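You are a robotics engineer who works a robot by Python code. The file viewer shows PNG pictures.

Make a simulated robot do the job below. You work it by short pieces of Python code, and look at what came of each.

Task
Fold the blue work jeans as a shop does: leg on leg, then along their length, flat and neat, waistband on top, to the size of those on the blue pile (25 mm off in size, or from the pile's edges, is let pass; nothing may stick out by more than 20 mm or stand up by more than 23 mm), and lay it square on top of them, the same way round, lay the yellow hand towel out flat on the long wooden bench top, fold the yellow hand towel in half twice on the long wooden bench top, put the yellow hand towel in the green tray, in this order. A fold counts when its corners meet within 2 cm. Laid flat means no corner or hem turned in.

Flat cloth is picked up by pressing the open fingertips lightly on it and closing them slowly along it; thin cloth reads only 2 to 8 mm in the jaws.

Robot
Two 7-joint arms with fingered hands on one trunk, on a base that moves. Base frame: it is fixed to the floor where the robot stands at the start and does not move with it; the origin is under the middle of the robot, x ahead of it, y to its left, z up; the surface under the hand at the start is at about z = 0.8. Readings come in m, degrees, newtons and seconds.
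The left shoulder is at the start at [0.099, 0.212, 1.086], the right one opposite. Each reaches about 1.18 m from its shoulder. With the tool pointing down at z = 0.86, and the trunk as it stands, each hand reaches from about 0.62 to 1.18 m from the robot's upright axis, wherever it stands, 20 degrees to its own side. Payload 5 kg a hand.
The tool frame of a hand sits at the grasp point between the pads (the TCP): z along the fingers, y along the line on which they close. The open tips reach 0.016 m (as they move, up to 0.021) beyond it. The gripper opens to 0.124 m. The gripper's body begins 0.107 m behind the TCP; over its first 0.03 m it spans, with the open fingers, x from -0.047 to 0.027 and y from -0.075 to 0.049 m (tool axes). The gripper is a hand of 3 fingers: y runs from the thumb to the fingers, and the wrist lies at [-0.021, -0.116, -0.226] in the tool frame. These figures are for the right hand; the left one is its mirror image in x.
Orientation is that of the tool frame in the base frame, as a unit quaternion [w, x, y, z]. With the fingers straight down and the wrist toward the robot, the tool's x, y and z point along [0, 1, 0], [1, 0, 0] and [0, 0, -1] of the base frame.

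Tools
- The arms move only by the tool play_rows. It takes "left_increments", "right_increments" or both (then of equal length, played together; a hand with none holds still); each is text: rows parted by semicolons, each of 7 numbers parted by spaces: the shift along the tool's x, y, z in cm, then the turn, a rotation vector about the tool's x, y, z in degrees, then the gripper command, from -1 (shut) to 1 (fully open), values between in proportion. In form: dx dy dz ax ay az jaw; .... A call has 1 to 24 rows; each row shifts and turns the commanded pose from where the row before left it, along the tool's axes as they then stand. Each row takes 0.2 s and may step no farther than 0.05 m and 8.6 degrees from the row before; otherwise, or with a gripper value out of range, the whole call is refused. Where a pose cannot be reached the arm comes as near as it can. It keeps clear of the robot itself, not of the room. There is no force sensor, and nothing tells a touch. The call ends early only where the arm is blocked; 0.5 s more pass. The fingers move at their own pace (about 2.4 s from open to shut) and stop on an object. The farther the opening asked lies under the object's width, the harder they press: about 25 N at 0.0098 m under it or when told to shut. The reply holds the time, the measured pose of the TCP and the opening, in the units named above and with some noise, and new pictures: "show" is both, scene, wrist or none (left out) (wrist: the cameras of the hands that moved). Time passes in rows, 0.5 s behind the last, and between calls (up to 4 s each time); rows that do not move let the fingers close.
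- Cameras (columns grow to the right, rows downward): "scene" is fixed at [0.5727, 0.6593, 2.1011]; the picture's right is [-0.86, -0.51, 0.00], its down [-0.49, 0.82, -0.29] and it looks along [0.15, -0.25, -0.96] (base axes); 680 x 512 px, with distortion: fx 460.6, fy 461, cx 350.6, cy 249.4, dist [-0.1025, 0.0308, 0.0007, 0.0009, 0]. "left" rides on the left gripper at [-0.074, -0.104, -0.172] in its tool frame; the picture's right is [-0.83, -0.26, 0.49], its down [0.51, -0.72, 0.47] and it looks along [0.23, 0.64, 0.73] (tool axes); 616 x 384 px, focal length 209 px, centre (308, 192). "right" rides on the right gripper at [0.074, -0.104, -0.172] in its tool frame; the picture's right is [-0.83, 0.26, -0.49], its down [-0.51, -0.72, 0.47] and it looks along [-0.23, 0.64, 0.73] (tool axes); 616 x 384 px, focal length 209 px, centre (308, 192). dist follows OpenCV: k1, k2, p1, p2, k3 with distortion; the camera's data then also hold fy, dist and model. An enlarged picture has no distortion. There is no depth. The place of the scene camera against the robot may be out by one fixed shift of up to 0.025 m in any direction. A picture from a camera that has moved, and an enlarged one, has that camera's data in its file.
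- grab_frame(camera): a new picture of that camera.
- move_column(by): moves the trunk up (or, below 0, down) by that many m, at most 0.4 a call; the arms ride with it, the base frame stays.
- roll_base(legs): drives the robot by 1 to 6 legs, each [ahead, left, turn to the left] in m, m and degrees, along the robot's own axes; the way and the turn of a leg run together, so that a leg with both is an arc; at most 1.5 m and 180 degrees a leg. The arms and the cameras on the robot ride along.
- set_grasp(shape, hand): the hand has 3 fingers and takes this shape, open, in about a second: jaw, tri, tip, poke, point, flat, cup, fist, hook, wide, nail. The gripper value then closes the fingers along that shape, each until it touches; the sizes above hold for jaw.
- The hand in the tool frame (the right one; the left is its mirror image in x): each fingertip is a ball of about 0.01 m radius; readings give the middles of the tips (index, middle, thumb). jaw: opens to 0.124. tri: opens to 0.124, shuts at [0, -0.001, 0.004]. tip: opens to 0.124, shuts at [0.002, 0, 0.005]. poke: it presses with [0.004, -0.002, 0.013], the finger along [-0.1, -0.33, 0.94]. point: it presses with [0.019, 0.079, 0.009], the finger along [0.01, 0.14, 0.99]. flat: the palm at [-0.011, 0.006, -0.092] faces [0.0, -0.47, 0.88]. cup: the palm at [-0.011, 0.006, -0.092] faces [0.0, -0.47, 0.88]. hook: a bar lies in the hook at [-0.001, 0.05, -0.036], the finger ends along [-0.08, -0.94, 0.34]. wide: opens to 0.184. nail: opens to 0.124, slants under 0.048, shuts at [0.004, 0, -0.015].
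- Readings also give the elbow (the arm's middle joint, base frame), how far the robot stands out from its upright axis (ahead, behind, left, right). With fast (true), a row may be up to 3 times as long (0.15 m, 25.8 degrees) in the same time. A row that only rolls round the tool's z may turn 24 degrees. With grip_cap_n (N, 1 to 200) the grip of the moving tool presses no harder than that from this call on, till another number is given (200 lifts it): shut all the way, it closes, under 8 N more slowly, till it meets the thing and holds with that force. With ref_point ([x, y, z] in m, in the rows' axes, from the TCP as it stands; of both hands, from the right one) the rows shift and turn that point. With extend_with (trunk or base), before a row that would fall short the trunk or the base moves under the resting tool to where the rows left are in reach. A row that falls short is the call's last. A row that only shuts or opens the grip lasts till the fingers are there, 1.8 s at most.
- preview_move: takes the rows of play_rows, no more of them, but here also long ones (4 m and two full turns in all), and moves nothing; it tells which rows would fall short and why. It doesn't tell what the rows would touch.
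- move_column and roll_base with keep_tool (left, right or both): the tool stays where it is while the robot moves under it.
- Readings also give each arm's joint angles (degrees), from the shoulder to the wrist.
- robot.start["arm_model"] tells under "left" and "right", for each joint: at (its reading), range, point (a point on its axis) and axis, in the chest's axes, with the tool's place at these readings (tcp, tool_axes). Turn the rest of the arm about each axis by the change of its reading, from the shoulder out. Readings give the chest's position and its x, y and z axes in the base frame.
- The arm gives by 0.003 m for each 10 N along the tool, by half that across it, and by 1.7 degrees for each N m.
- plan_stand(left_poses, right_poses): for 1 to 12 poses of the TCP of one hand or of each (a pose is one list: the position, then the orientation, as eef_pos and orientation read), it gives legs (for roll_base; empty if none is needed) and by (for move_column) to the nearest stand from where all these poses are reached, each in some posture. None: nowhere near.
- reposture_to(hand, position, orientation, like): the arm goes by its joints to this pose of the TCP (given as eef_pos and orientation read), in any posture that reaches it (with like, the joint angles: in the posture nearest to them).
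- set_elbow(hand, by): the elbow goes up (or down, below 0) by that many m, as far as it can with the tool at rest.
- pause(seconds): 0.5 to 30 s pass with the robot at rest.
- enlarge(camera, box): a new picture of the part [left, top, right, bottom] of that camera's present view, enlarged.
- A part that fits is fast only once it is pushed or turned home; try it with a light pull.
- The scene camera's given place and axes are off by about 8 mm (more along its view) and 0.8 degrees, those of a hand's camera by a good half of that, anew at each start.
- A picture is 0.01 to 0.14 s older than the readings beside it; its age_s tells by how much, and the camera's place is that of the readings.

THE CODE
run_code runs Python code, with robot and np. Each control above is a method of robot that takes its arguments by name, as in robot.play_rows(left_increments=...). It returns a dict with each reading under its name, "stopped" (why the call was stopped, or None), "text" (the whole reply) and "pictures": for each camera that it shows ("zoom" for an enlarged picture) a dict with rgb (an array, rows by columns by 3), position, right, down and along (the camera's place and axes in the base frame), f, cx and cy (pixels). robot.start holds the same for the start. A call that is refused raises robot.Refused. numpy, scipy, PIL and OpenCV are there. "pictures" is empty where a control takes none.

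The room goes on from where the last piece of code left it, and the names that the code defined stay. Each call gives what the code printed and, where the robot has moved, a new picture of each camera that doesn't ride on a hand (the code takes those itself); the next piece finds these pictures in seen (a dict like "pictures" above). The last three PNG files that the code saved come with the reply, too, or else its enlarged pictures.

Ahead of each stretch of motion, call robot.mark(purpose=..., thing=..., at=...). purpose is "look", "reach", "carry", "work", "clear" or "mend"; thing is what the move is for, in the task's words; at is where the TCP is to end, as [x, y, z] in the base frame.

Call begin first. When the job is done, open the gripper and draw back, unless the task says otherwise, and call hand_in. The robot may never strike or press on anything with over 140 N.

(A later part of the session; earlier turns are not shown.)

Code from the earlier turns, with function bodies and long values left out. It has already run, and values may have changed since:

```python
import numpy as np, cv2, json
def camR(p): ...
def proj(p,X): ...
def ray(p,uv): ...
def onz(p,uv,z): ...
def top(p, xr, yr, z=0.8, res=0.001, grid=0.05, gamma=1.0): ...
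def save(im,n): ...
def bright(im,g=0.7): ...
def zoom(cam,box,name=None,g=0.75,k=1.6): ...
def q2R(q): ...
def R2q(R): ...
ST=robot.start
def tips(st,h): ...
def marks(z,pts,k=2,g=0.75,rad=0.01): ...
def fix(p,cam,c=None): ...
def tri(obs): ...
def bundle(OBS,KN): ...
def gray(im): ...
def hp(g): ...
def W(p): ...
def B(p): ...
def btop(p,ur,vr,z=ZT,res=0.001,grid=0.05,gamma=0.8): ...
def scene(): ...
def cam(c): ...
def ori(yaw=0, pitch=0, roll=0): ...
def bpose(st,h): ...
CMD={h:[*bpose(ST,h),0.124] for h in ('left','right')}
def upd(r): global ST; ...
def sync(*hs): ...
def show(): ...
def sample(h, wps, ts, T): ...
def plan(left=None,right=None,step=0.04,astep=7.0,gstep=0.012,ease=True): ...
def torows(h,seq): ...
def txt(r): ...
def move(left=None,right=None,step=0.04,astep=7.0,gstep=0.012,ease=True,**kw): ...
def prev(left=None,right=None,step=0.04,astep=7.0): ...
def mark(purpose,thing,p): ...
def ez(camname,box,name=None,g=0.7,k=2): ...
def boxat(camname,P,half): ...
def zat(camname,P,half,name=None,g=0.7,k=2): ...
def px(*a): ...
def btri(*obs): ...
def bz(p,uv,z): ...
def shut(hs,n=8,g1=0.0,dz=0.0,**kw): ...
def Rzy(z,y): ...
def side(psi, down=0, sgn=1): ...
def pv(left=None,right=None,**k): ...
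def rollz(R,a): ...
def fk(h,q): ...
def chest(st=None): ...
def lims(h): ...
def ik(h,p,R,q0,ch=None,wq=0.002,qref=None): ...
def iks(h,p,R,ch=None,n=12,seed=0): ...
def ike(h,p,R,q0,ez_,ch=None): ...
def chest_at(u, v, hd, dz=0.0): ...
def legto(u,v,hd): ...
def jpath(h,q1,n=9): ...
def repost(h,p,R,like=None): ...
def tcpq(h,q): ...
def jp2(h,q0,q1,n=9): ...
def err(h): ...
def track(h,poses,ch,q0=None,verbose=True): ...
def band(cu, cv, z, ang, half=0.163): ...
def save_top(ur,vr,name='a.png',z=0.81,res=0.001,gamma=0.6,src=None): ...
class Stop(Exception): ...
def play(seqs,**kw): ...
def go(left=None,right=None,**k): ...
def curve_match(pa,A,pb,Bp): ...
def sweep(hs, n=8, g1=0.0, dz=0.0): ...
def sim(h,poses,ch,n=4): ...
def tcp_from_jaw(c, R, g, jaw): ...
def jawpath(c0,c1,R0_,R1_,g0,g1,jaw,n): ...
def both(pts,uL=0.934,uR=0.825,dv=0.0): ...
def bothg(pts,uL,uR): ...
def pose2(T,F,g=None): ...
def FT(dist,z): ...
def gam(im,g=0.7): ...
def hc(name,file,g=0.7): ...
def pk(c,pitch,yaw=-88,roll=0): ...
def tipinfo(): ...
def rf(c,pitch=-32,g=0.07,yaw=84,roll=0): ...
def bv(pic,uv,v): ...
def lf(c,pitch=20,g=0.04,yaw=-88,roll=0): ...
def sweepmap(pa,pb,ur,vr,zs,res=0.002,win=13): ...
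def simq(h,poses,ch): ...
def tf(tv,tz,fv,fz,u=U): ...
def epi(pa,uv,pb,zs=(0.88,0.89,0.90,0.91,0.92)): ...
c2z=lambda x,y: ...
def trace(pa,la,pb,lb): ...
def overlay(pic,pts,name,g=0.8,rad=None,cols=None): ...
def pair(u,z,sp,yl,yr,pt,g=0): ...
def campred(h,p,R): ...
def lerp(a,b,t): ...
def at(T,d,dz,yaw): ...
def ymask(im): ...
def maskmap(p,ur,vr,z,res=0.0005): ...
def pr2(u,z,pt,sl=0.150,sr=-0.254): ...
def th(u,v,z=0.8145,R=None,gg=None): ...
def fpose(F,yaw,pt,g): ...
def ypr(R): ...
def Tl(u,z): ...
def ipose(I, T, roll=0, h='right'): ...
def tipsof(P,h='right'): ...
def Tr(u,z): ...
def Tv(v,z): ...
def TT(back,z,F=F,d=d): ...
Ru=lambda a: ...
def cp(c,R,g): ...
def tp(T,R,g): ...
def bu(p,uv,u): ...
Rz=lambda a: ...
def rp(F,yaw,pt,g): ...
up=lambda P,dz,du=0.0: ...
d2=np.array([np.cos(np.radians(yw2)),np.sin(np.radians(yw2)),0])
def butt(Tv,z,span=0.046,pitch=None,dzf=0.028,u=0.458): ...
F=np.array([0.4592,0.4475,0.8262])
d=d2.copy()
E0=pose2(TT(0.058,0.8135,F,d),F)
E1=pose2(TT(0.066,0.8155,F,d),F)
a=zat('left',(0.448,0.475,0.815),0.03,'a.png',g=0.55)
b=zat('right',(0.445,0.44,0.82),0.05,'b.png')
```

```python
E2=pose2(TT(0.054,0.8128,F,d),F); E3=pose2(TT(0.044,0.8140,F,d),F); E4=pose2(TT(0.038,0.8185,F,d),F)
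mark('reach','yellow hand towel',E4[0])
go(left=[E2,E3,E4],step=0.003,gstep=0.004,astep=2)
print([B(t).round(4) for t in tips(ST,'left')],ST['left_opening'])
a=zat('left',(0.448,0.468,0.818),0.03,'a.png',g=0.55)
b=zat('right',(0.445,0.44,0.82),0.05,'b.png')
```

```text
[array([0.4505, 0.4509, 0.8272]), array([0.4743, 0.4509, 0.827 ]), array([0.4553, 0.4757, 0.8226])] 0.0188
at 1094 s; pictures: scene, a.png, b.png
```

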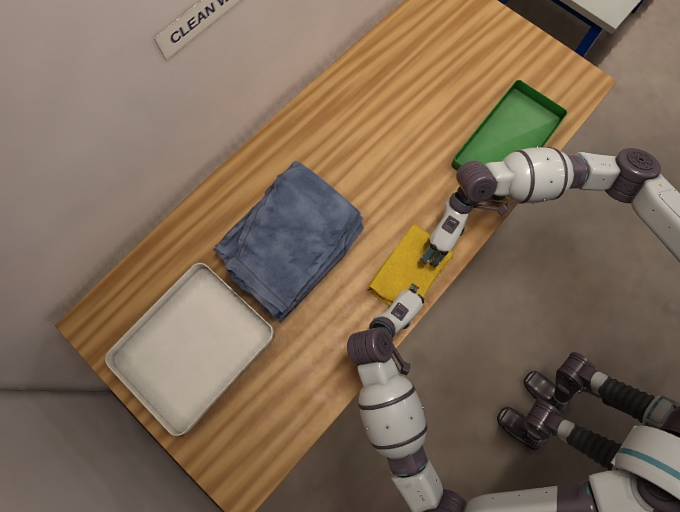

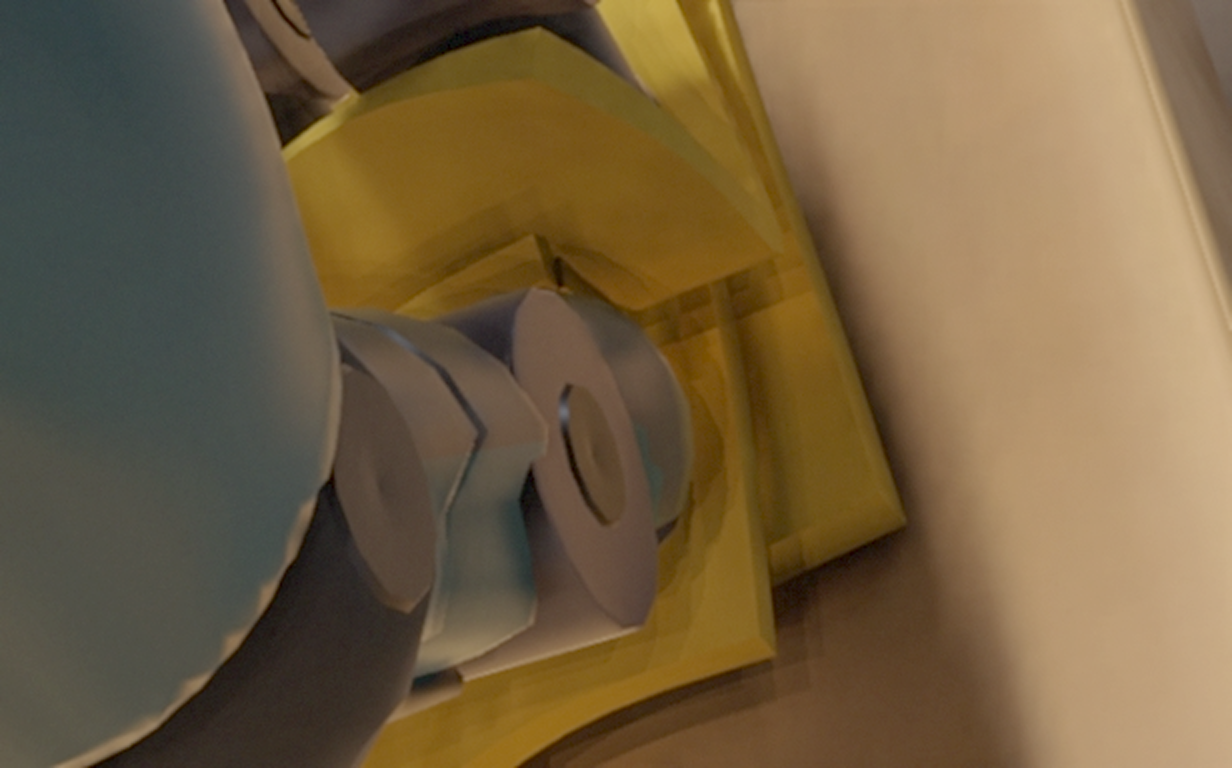

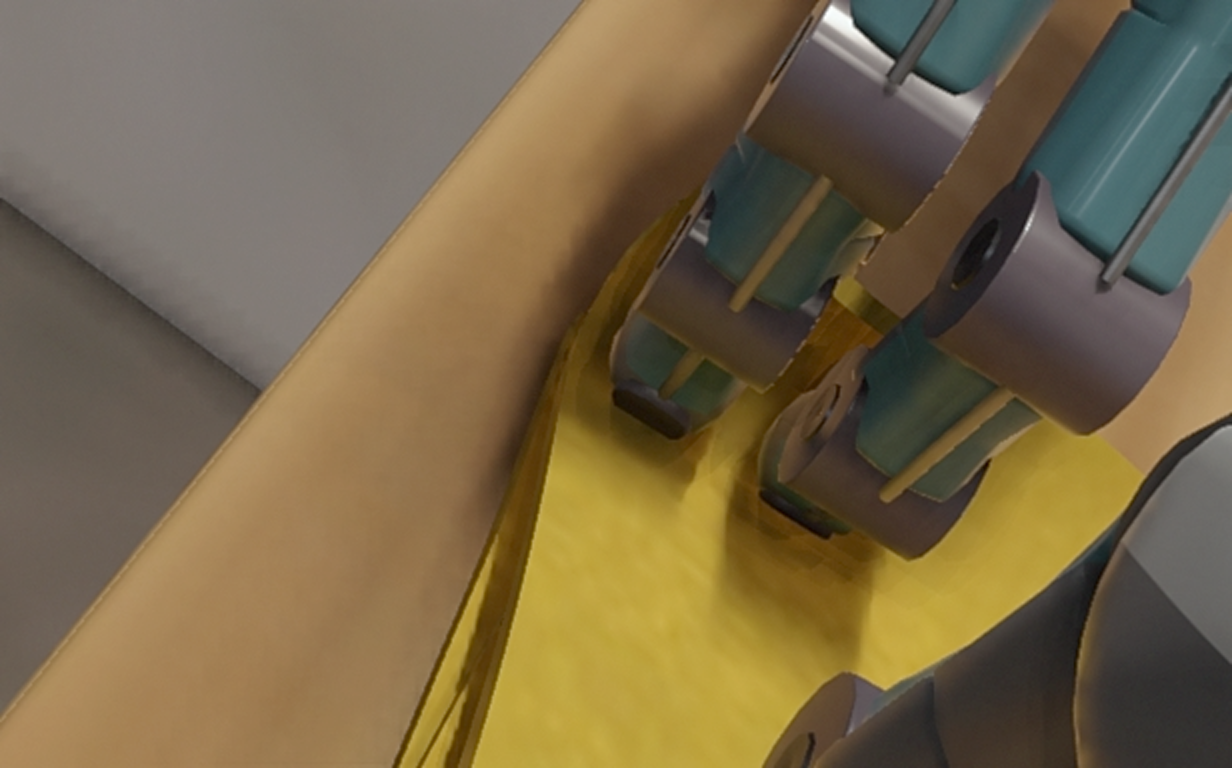

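```python
print('L1',bz(a,(905,523),0.801).round(4),'L2',bz(a,(776,655),0.8055).round(4), CMD['left'][2])
p,R,g=CMD['left']; y=R[:,1]
g1=0.010
p1=p+y*(g-g1)/2+np.array([0,0,0.002])
play({'left':[(p1,R,g1),(p1,R,g1)]})
print([B(t).round(4) for t in tips(ST,'left')],ST['left_opening'])
dl=np.array([-0.003,-0.006,0])
mark('work','yellow hand towel',p1+dl)
go(left=[(p1+[0,0,0.008],R,g1),(p1+dl+[0,0,0.008],R,g1),(p1+dl+[0,0,-0.002],R,g1)],step=0.004)
print([B(t).round(4) for t in tips(ST,'left')],ST['left_opening'])
a=zat('left',(0.448,0.468,0.818),0.03,'a.png',g=0.55)
b=zat('right',(0.445,0.42,0.82),0.06,'b.png')
c=zat('left',(0.445,0.40,0.81),0.06,'c.png',g=0.55)
```

```text
L1 [0.4337 0.4771 0.801 ] L2 [0.4442 0.4872 0.8055] 0.01821849053699034
[array([0.4491, 0.4502, 0.8293]), array([0.4714, 0.4502, 0.8292]), array([0.4537, 0.4753, 0.8263])] 0.0135
[array([0.4464, 0.445 , 0.8243]), array([0.4695, 0.4453, 0.8269]), array([0.4519, 0.4724, 0.8203])] 0.01
at 1096 s; pictures: scene, a.png, b.png, c.png
```

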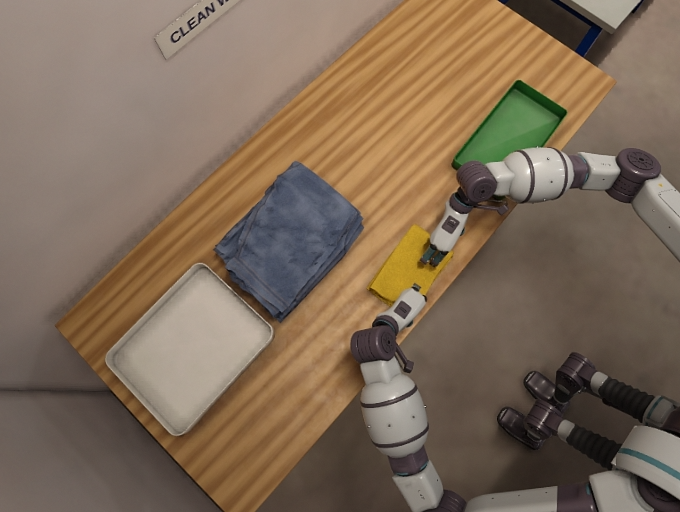

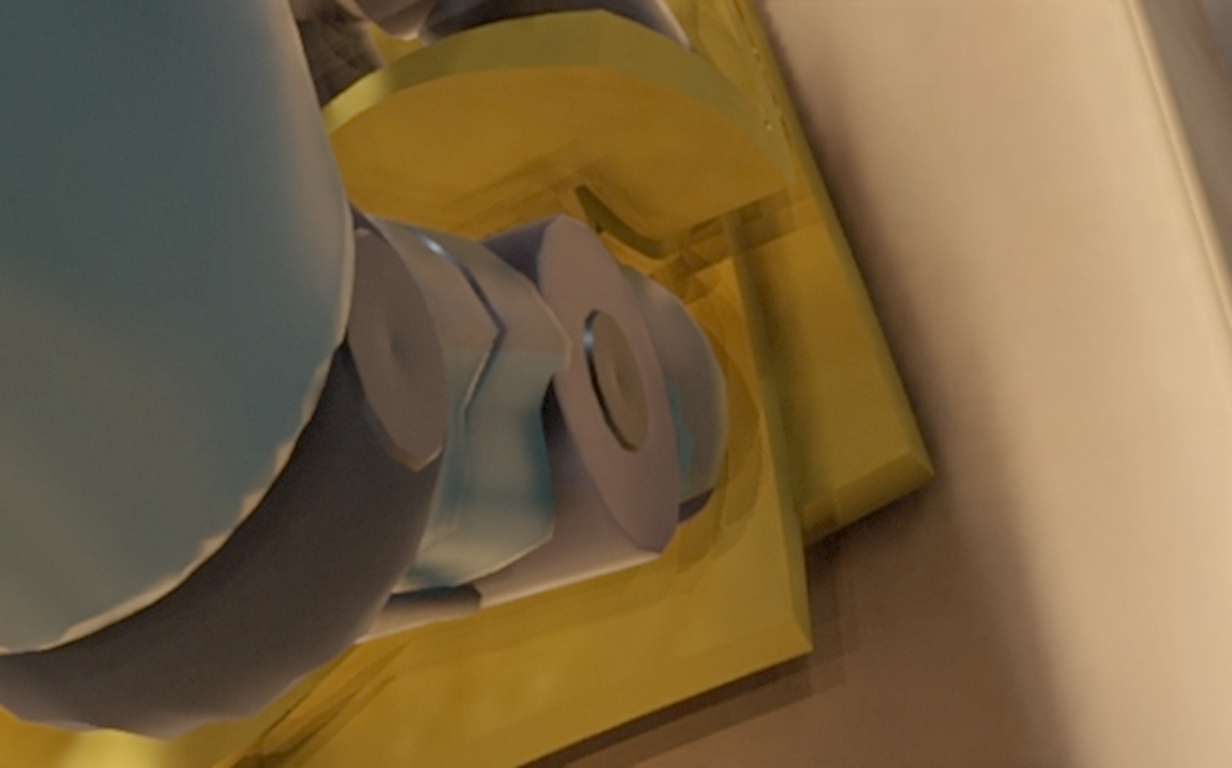

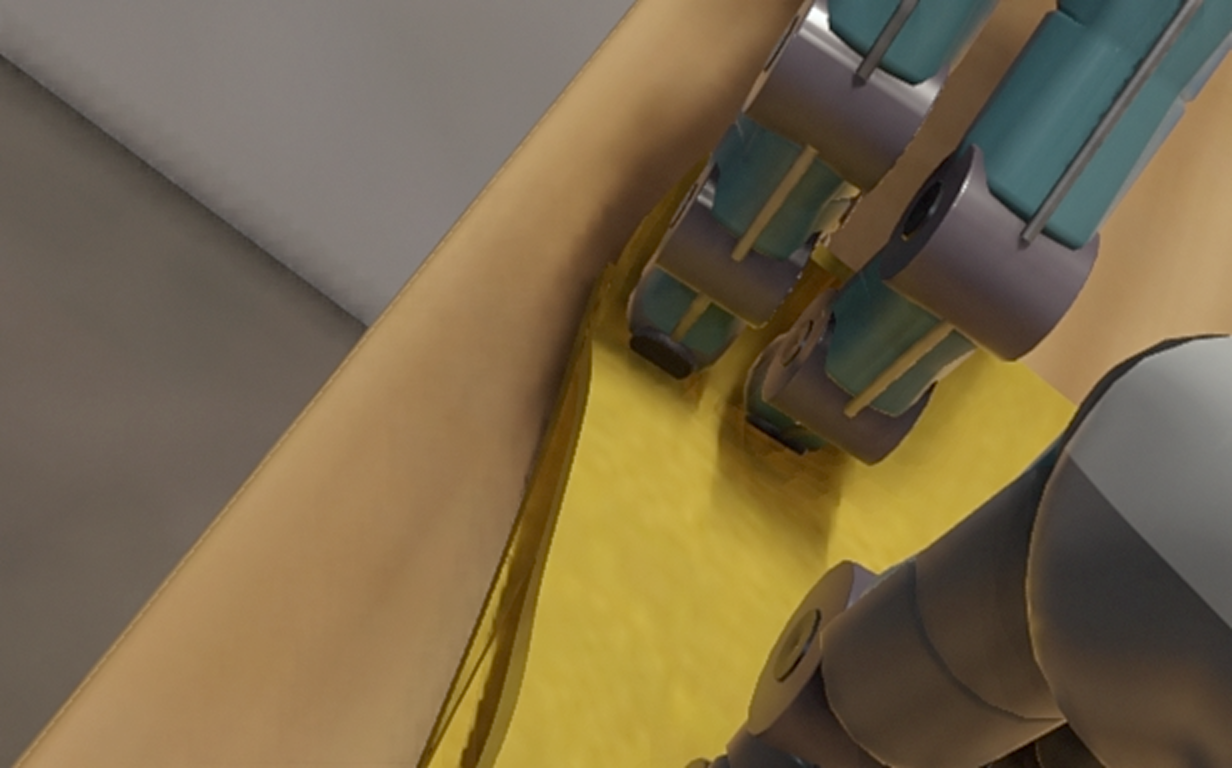

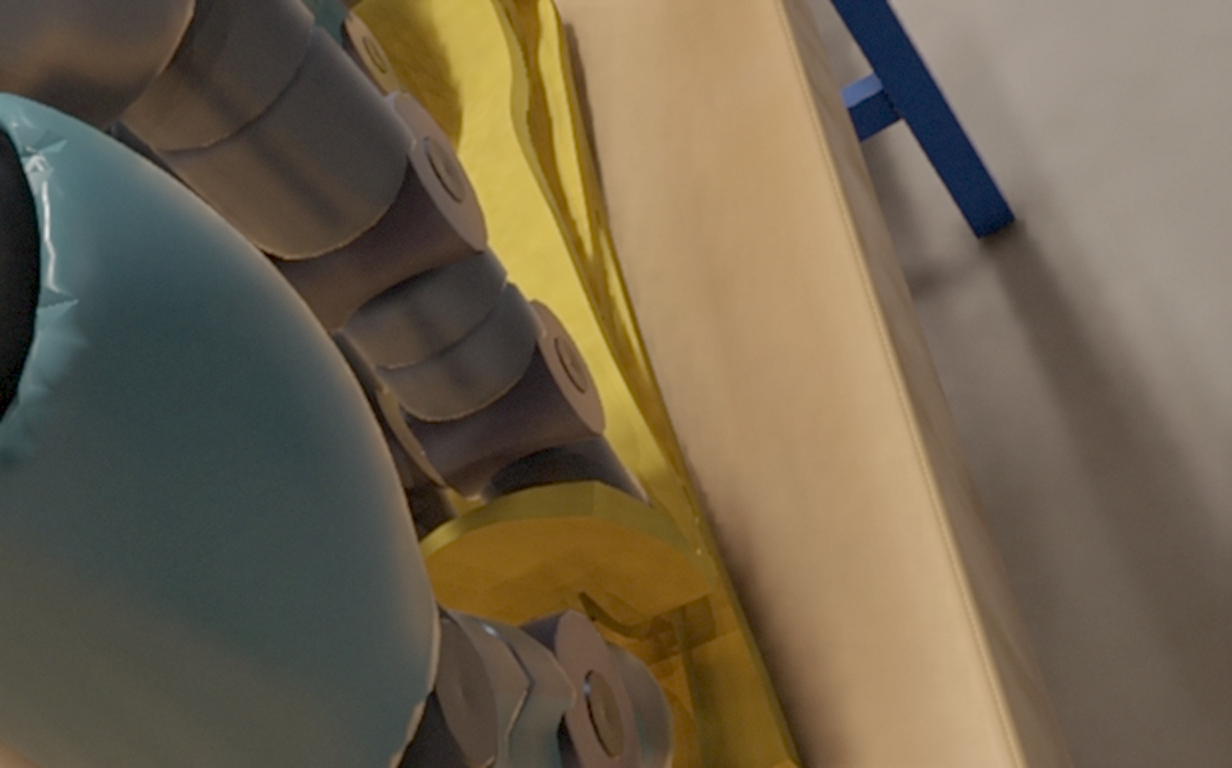

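```python
print('L1',bz(a,(935,473),0.801).round(4),'L2',bz(a,(812,653),0.8055).round(4),bz(a,(812,653),0.8035).round(4))
```

```text
L1 [0.4302 0.4736 0.801 ] L2 [0.4407 0.4875 0.8055] [0.4417 0.4861 0.8035]
at 1096 s; pictures: none, as the robot has not moved
```

```python
F=np.array([0.4545,0.4448,0.8262])
E5=pose2(TT(0.040,0.8225,F,d),F); E6=pose2(TT(0.064,0.8225,F,d),F)
print(tipsof(E5,'left'),tipsof(CMD['left'],'left'))
mark('clear','yellow hand towel',E6[0])
go(left=[E5,E6],step=0.003,gstep=0.005,astep=2)
print([B(t).round(4) for t in tips(ST,'left')],ST['left_opening'])
a=zat('left',(0.445,0.472,0.815),0.03,'a.png',g=0.55)
b=zat('right',(0.445,0.42,0.82),0.06,'b.png')
```

```text
[array([0.4465, 0.4448, 0.8261]), array([0.4704, 0.4468, 0.8261]), array([0.4503, 0.4847, 0.8225])] [array([0.4482, 0.4414, 0.826 ]), array([0.4721, 0.4434, 0.8261]), array([0.453 , 0.4716, 0.8205])]
[array([0.4458, 0.4415, 0.8257]), array([0.4699, 0.4442, 0.8266]), array([0.4481, 0.5079, 0.8217])] 0.0474
at 1099 s; pictures: scene, a.png, b.png
```

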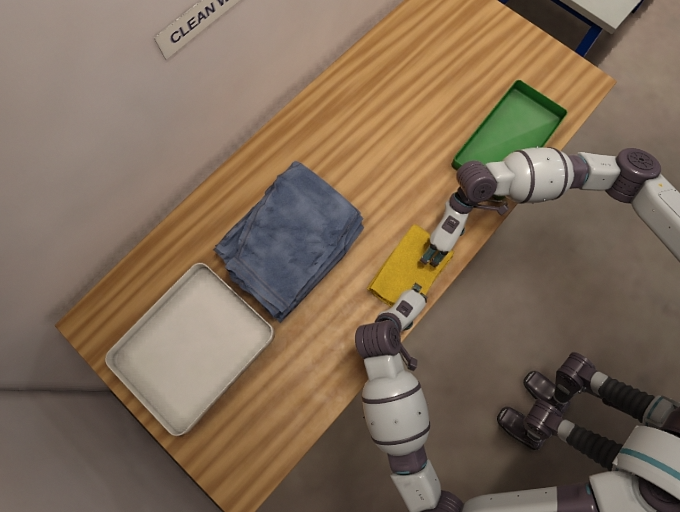

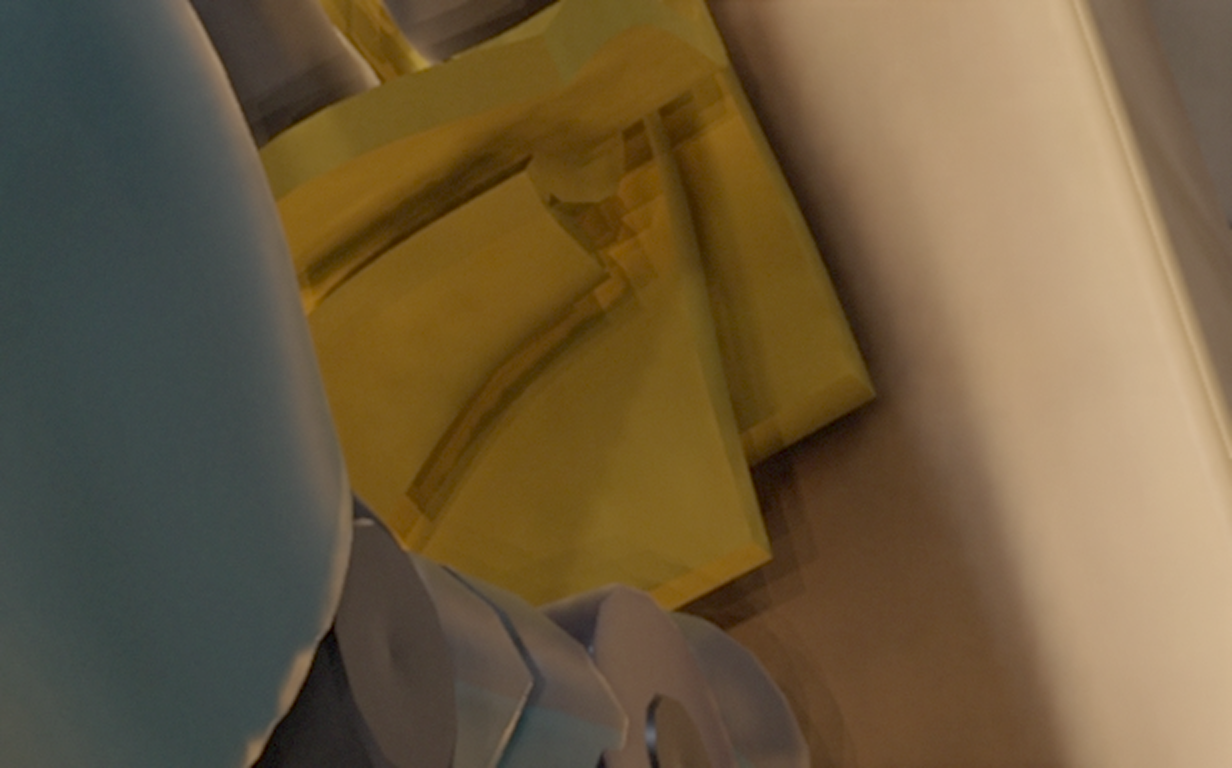

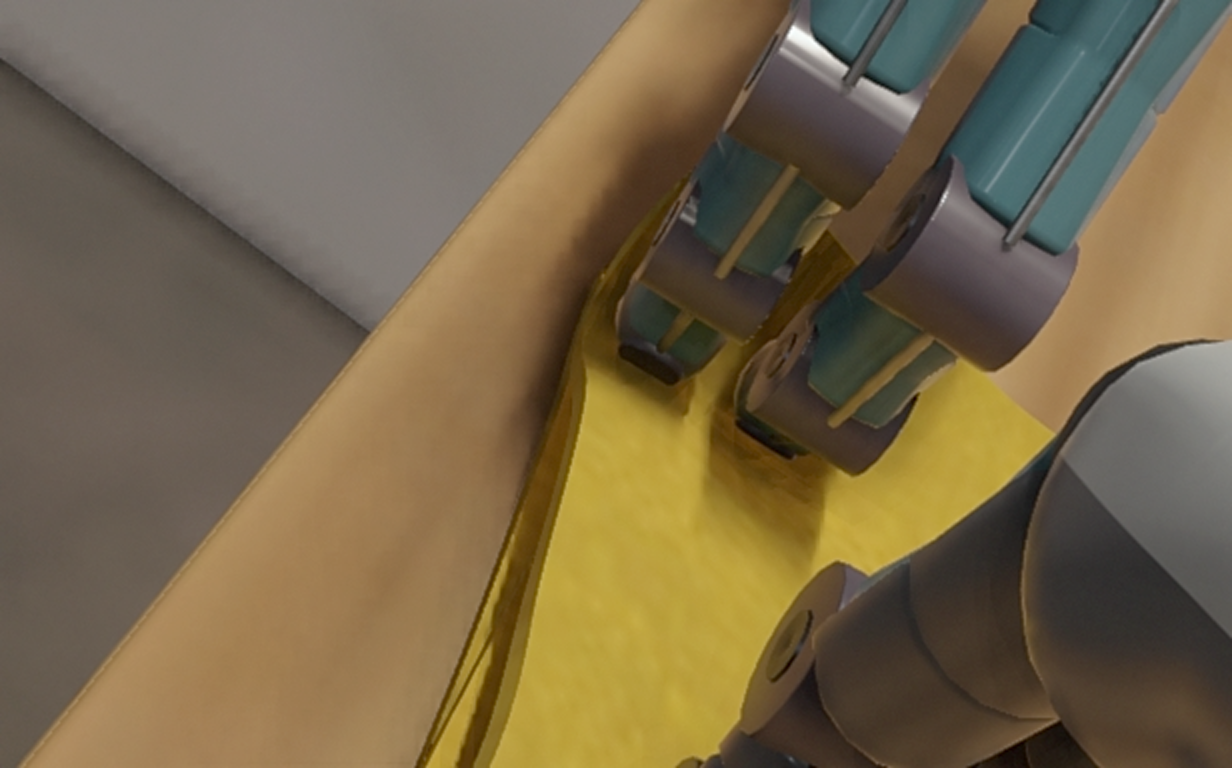

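```python
E7=up(E6,0.022)
mark('clear','yellow hand towel',E7[0])
go(left=[E7],step=0.005)
a=zat('left',(0.445,0.465,0.818),0.035,'a.png',g=0.55)
b=zat('right',(0.445,0.42,0.82),0.06,'b.png')
c=zat('left',(0.445,0.39,0.81),0.07,'c.png',g=0.55)
```

```text
at 1101 s; pictures: scene, a.png, b.png, c.png
```

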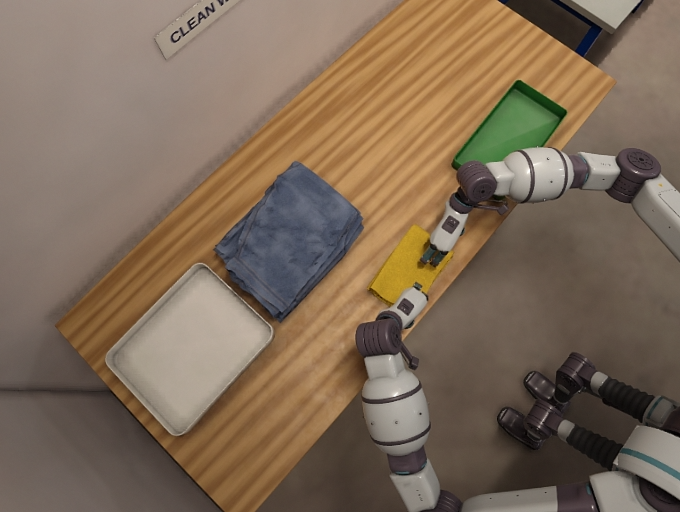

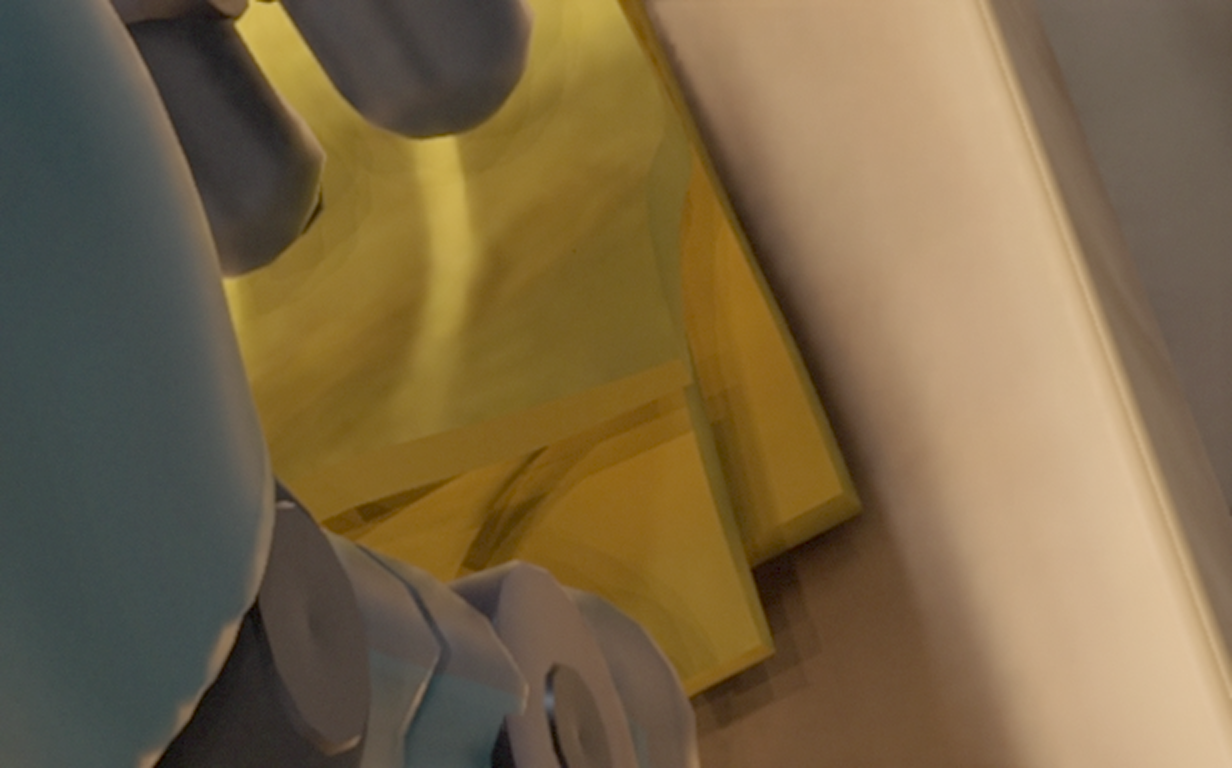

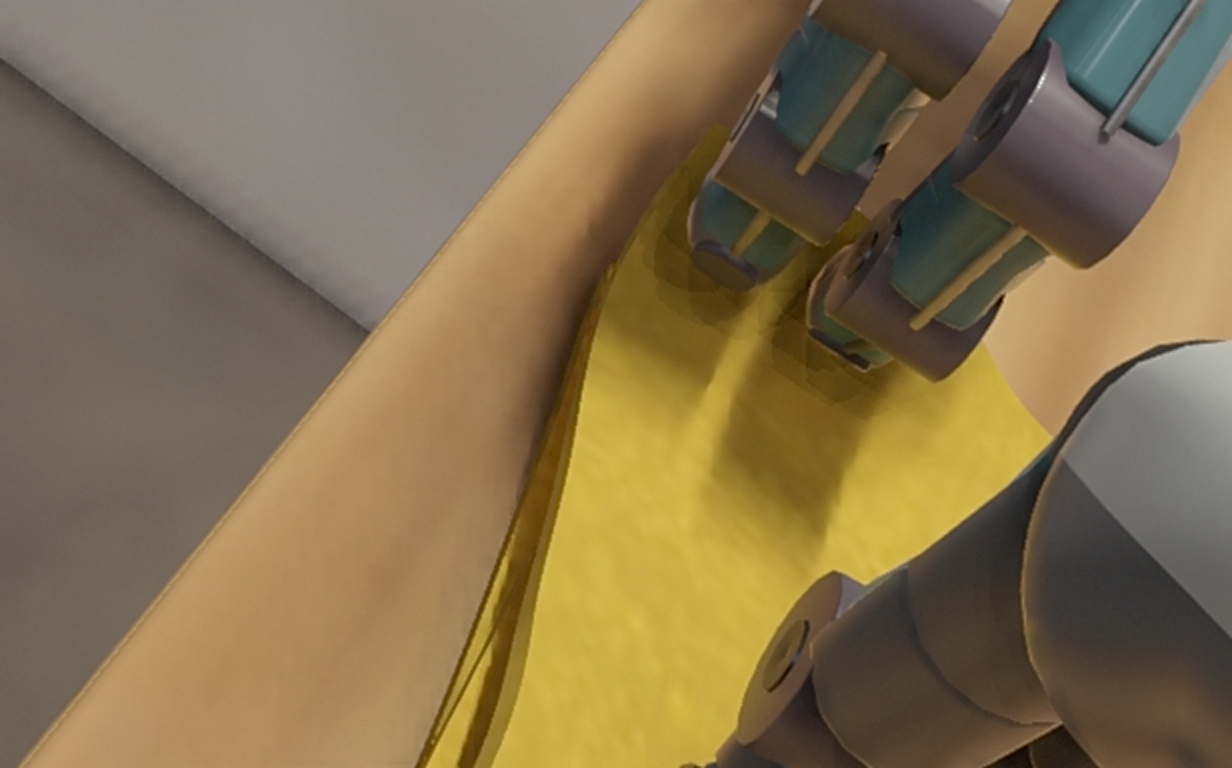

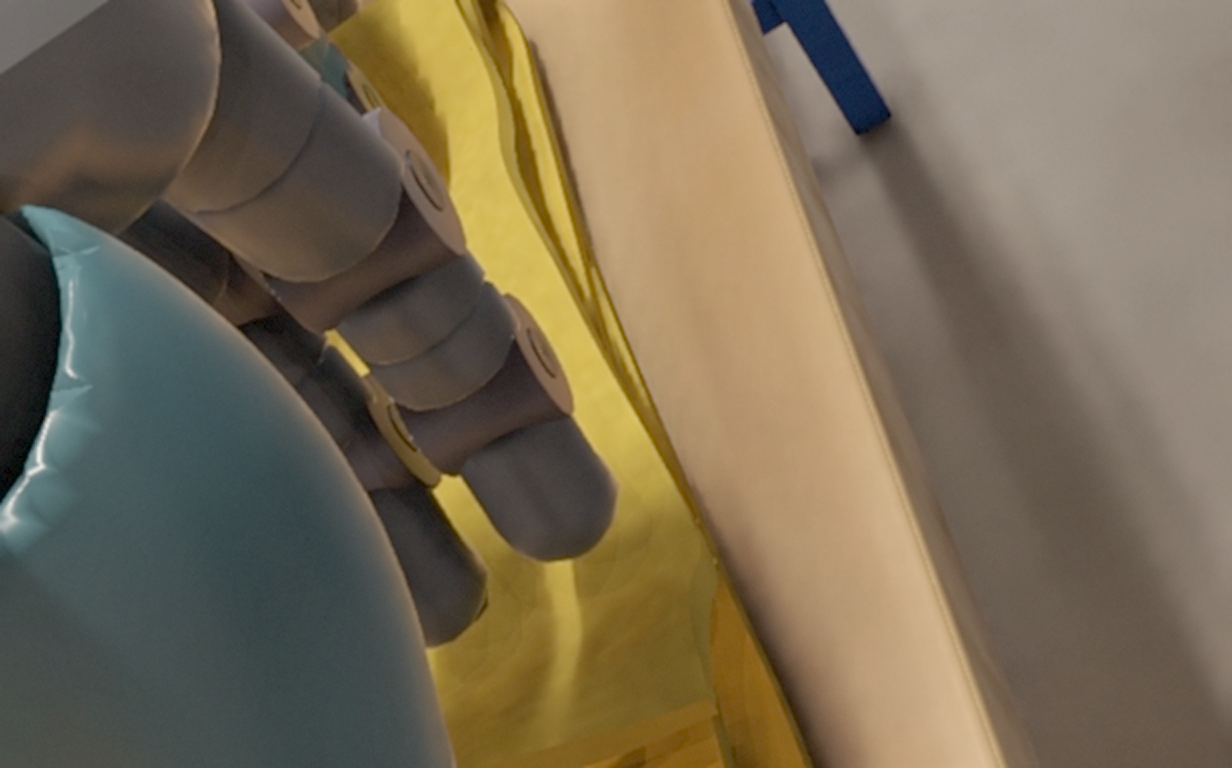

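```python
Tp=np.array([0.4560,0.4460,0.8265])
def spread(span,zf,T=None,dd=None):
    T=Tp if T is None else T; dd=d2 if dd is None else dd
    Fq=T+dd*span; Fq[2]=zf; return pose2(T,Fq)
C0=spread(0.027,0.838); C1=spread(0.029,0.8305)
print(ypr(C0[1]),C0[2],ypr(C1[1]),C1[2])
Rh=(np.array([0.535,0.188,0.875]),ori(94,8),0.06)
mark('work','yellow hand towel',C0[0])
go(left=[up(E7,0.012),up(C0,0.032),C0],right=[up(CMD['right'],0.02),((CMD['right'][0]+Rh[0])/2+[0,0,0.02],Rh[1],0.06),Rh],step=0.01,astep=4)
print([B(t).round(4) for t in tips(ST,'left')],ST['left_opening'])
a=zat('left',(0.445,0.455,0.818),0.035,'a.png',g=0.55)
b=zat('right',(0.445,0.40,0.82),0.08,'b.png')
c=zat('left',(0.445,0.37,0.81),0.07,'c.png',g=0.55)
```

```text
(np.float64(-84.0), np.float64(26.6), array([0.99, 0.1 , 0.  ])) 0.009186917696247122 (np.float64(-84.0), np.float64(11.7), array([0.99, 0.1 , 0.  ])) 0.008614185789921684
[array([0.4501, 0.4183, 0.836 ]), array([0.4734, 0.4209, 0.8366]), array([0.4557, 0.4441, 0.8256])] 0.0084
at 1104 s; pictures: scene, a.png, b.png, c.png
```

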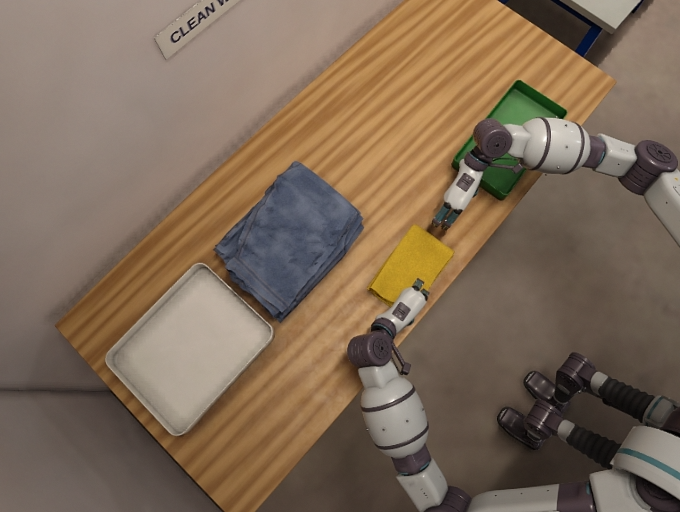

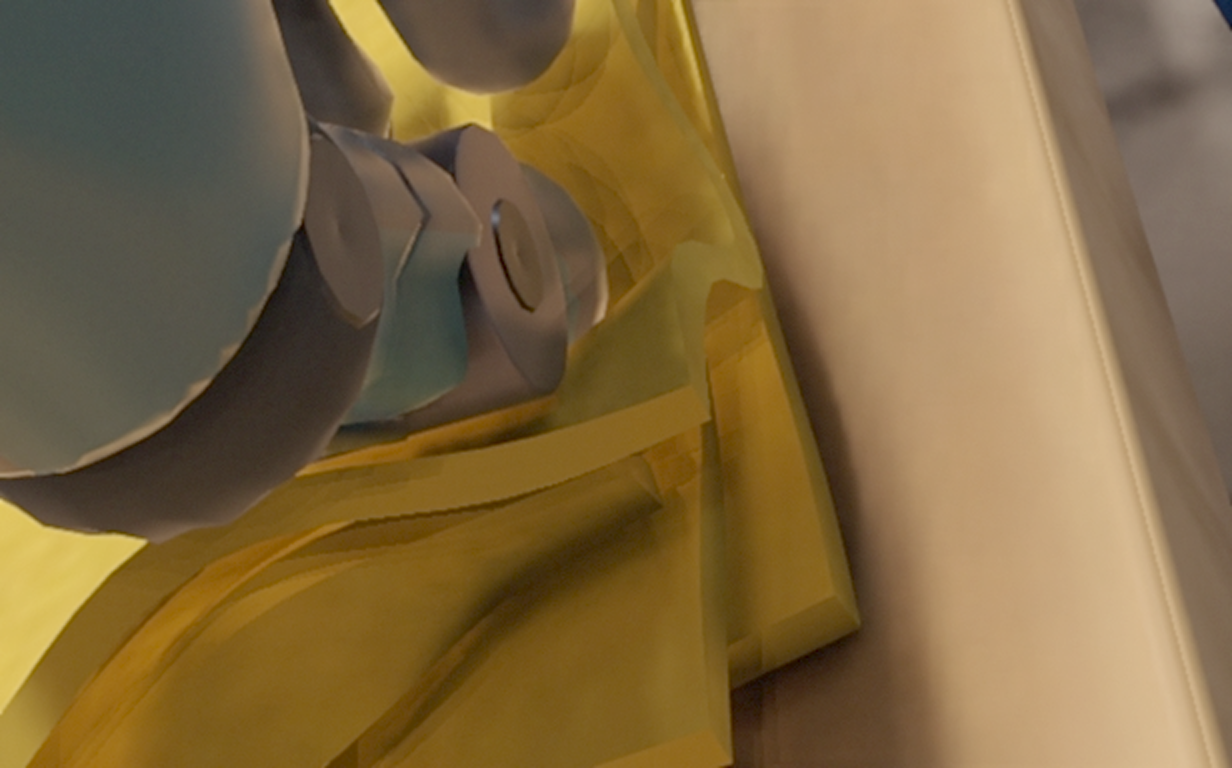

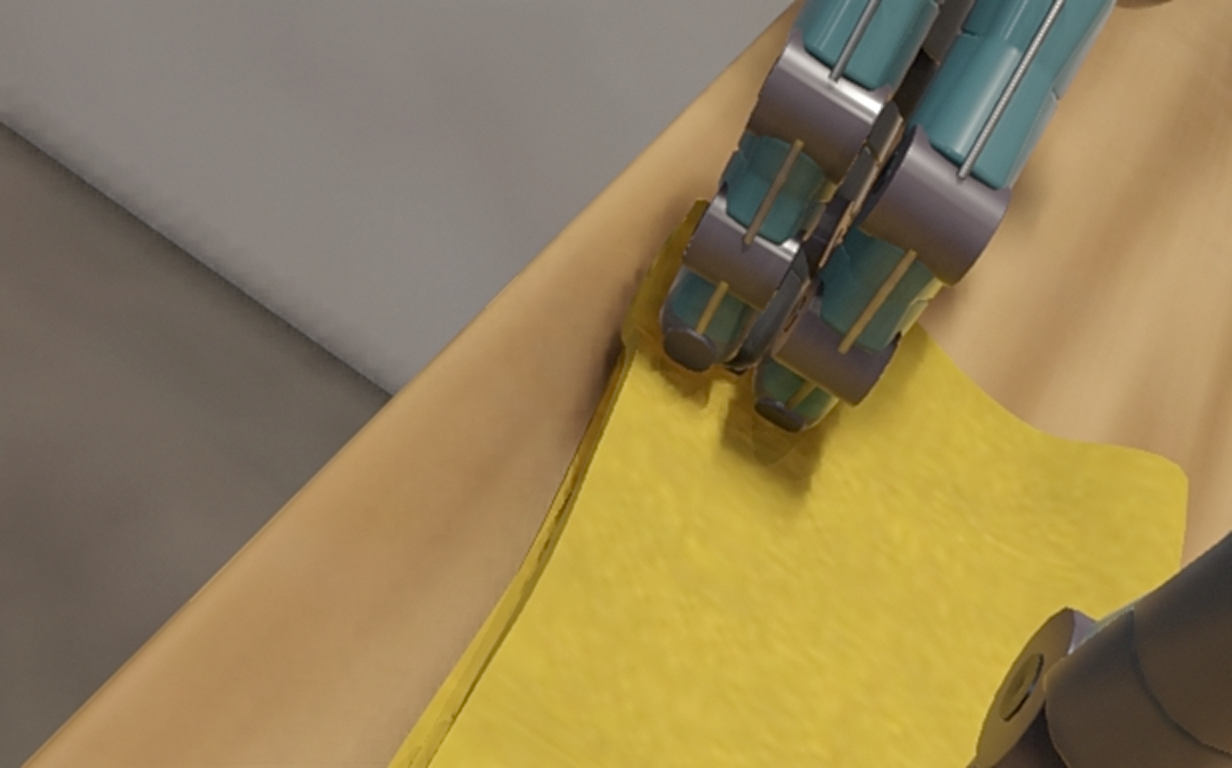

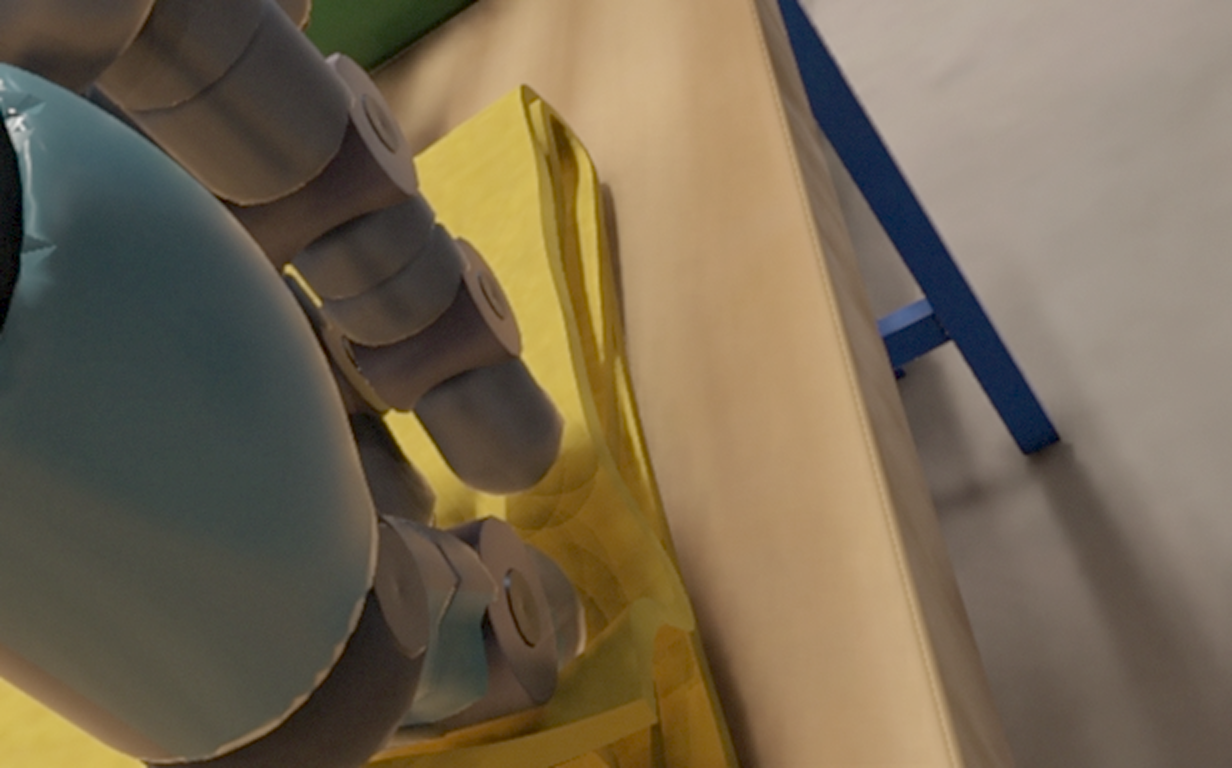

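```python
F=np.array([0.4575,0.4400,0.8268])
U0=pose2(TT(0.058,0.8225,F,d),F); U1=pose2(TT(0.036,0.8225,F,d),F)
mark('mend','yellow hand towel',U1[0])
go(left=[up(C0,0.03),up(U0,0.03),U0],step=0.012,astep=4,gstep=0.012)
print([B(t).round(4) for t in tips(ST,'left')],ST['left_opening'])
a=zat('left',(0.448,0.462,0.82),0.035,'a.png',g=0.55)
b=zat('right',(0.445,0.43,0.82),0.06,'b.png')
s=zat('scene',(0.50,0.46,0.815),0.08,'c.png')
```

```text
[array([0.4499, 0.4404, 0.827 ]), array([0.4742, 0.4426, 0.8273]), array([0.4529, 0.4976, 0.8221])] 0.0341
at 1107 s; pictures: scene, a.png, b.png, c.png
```

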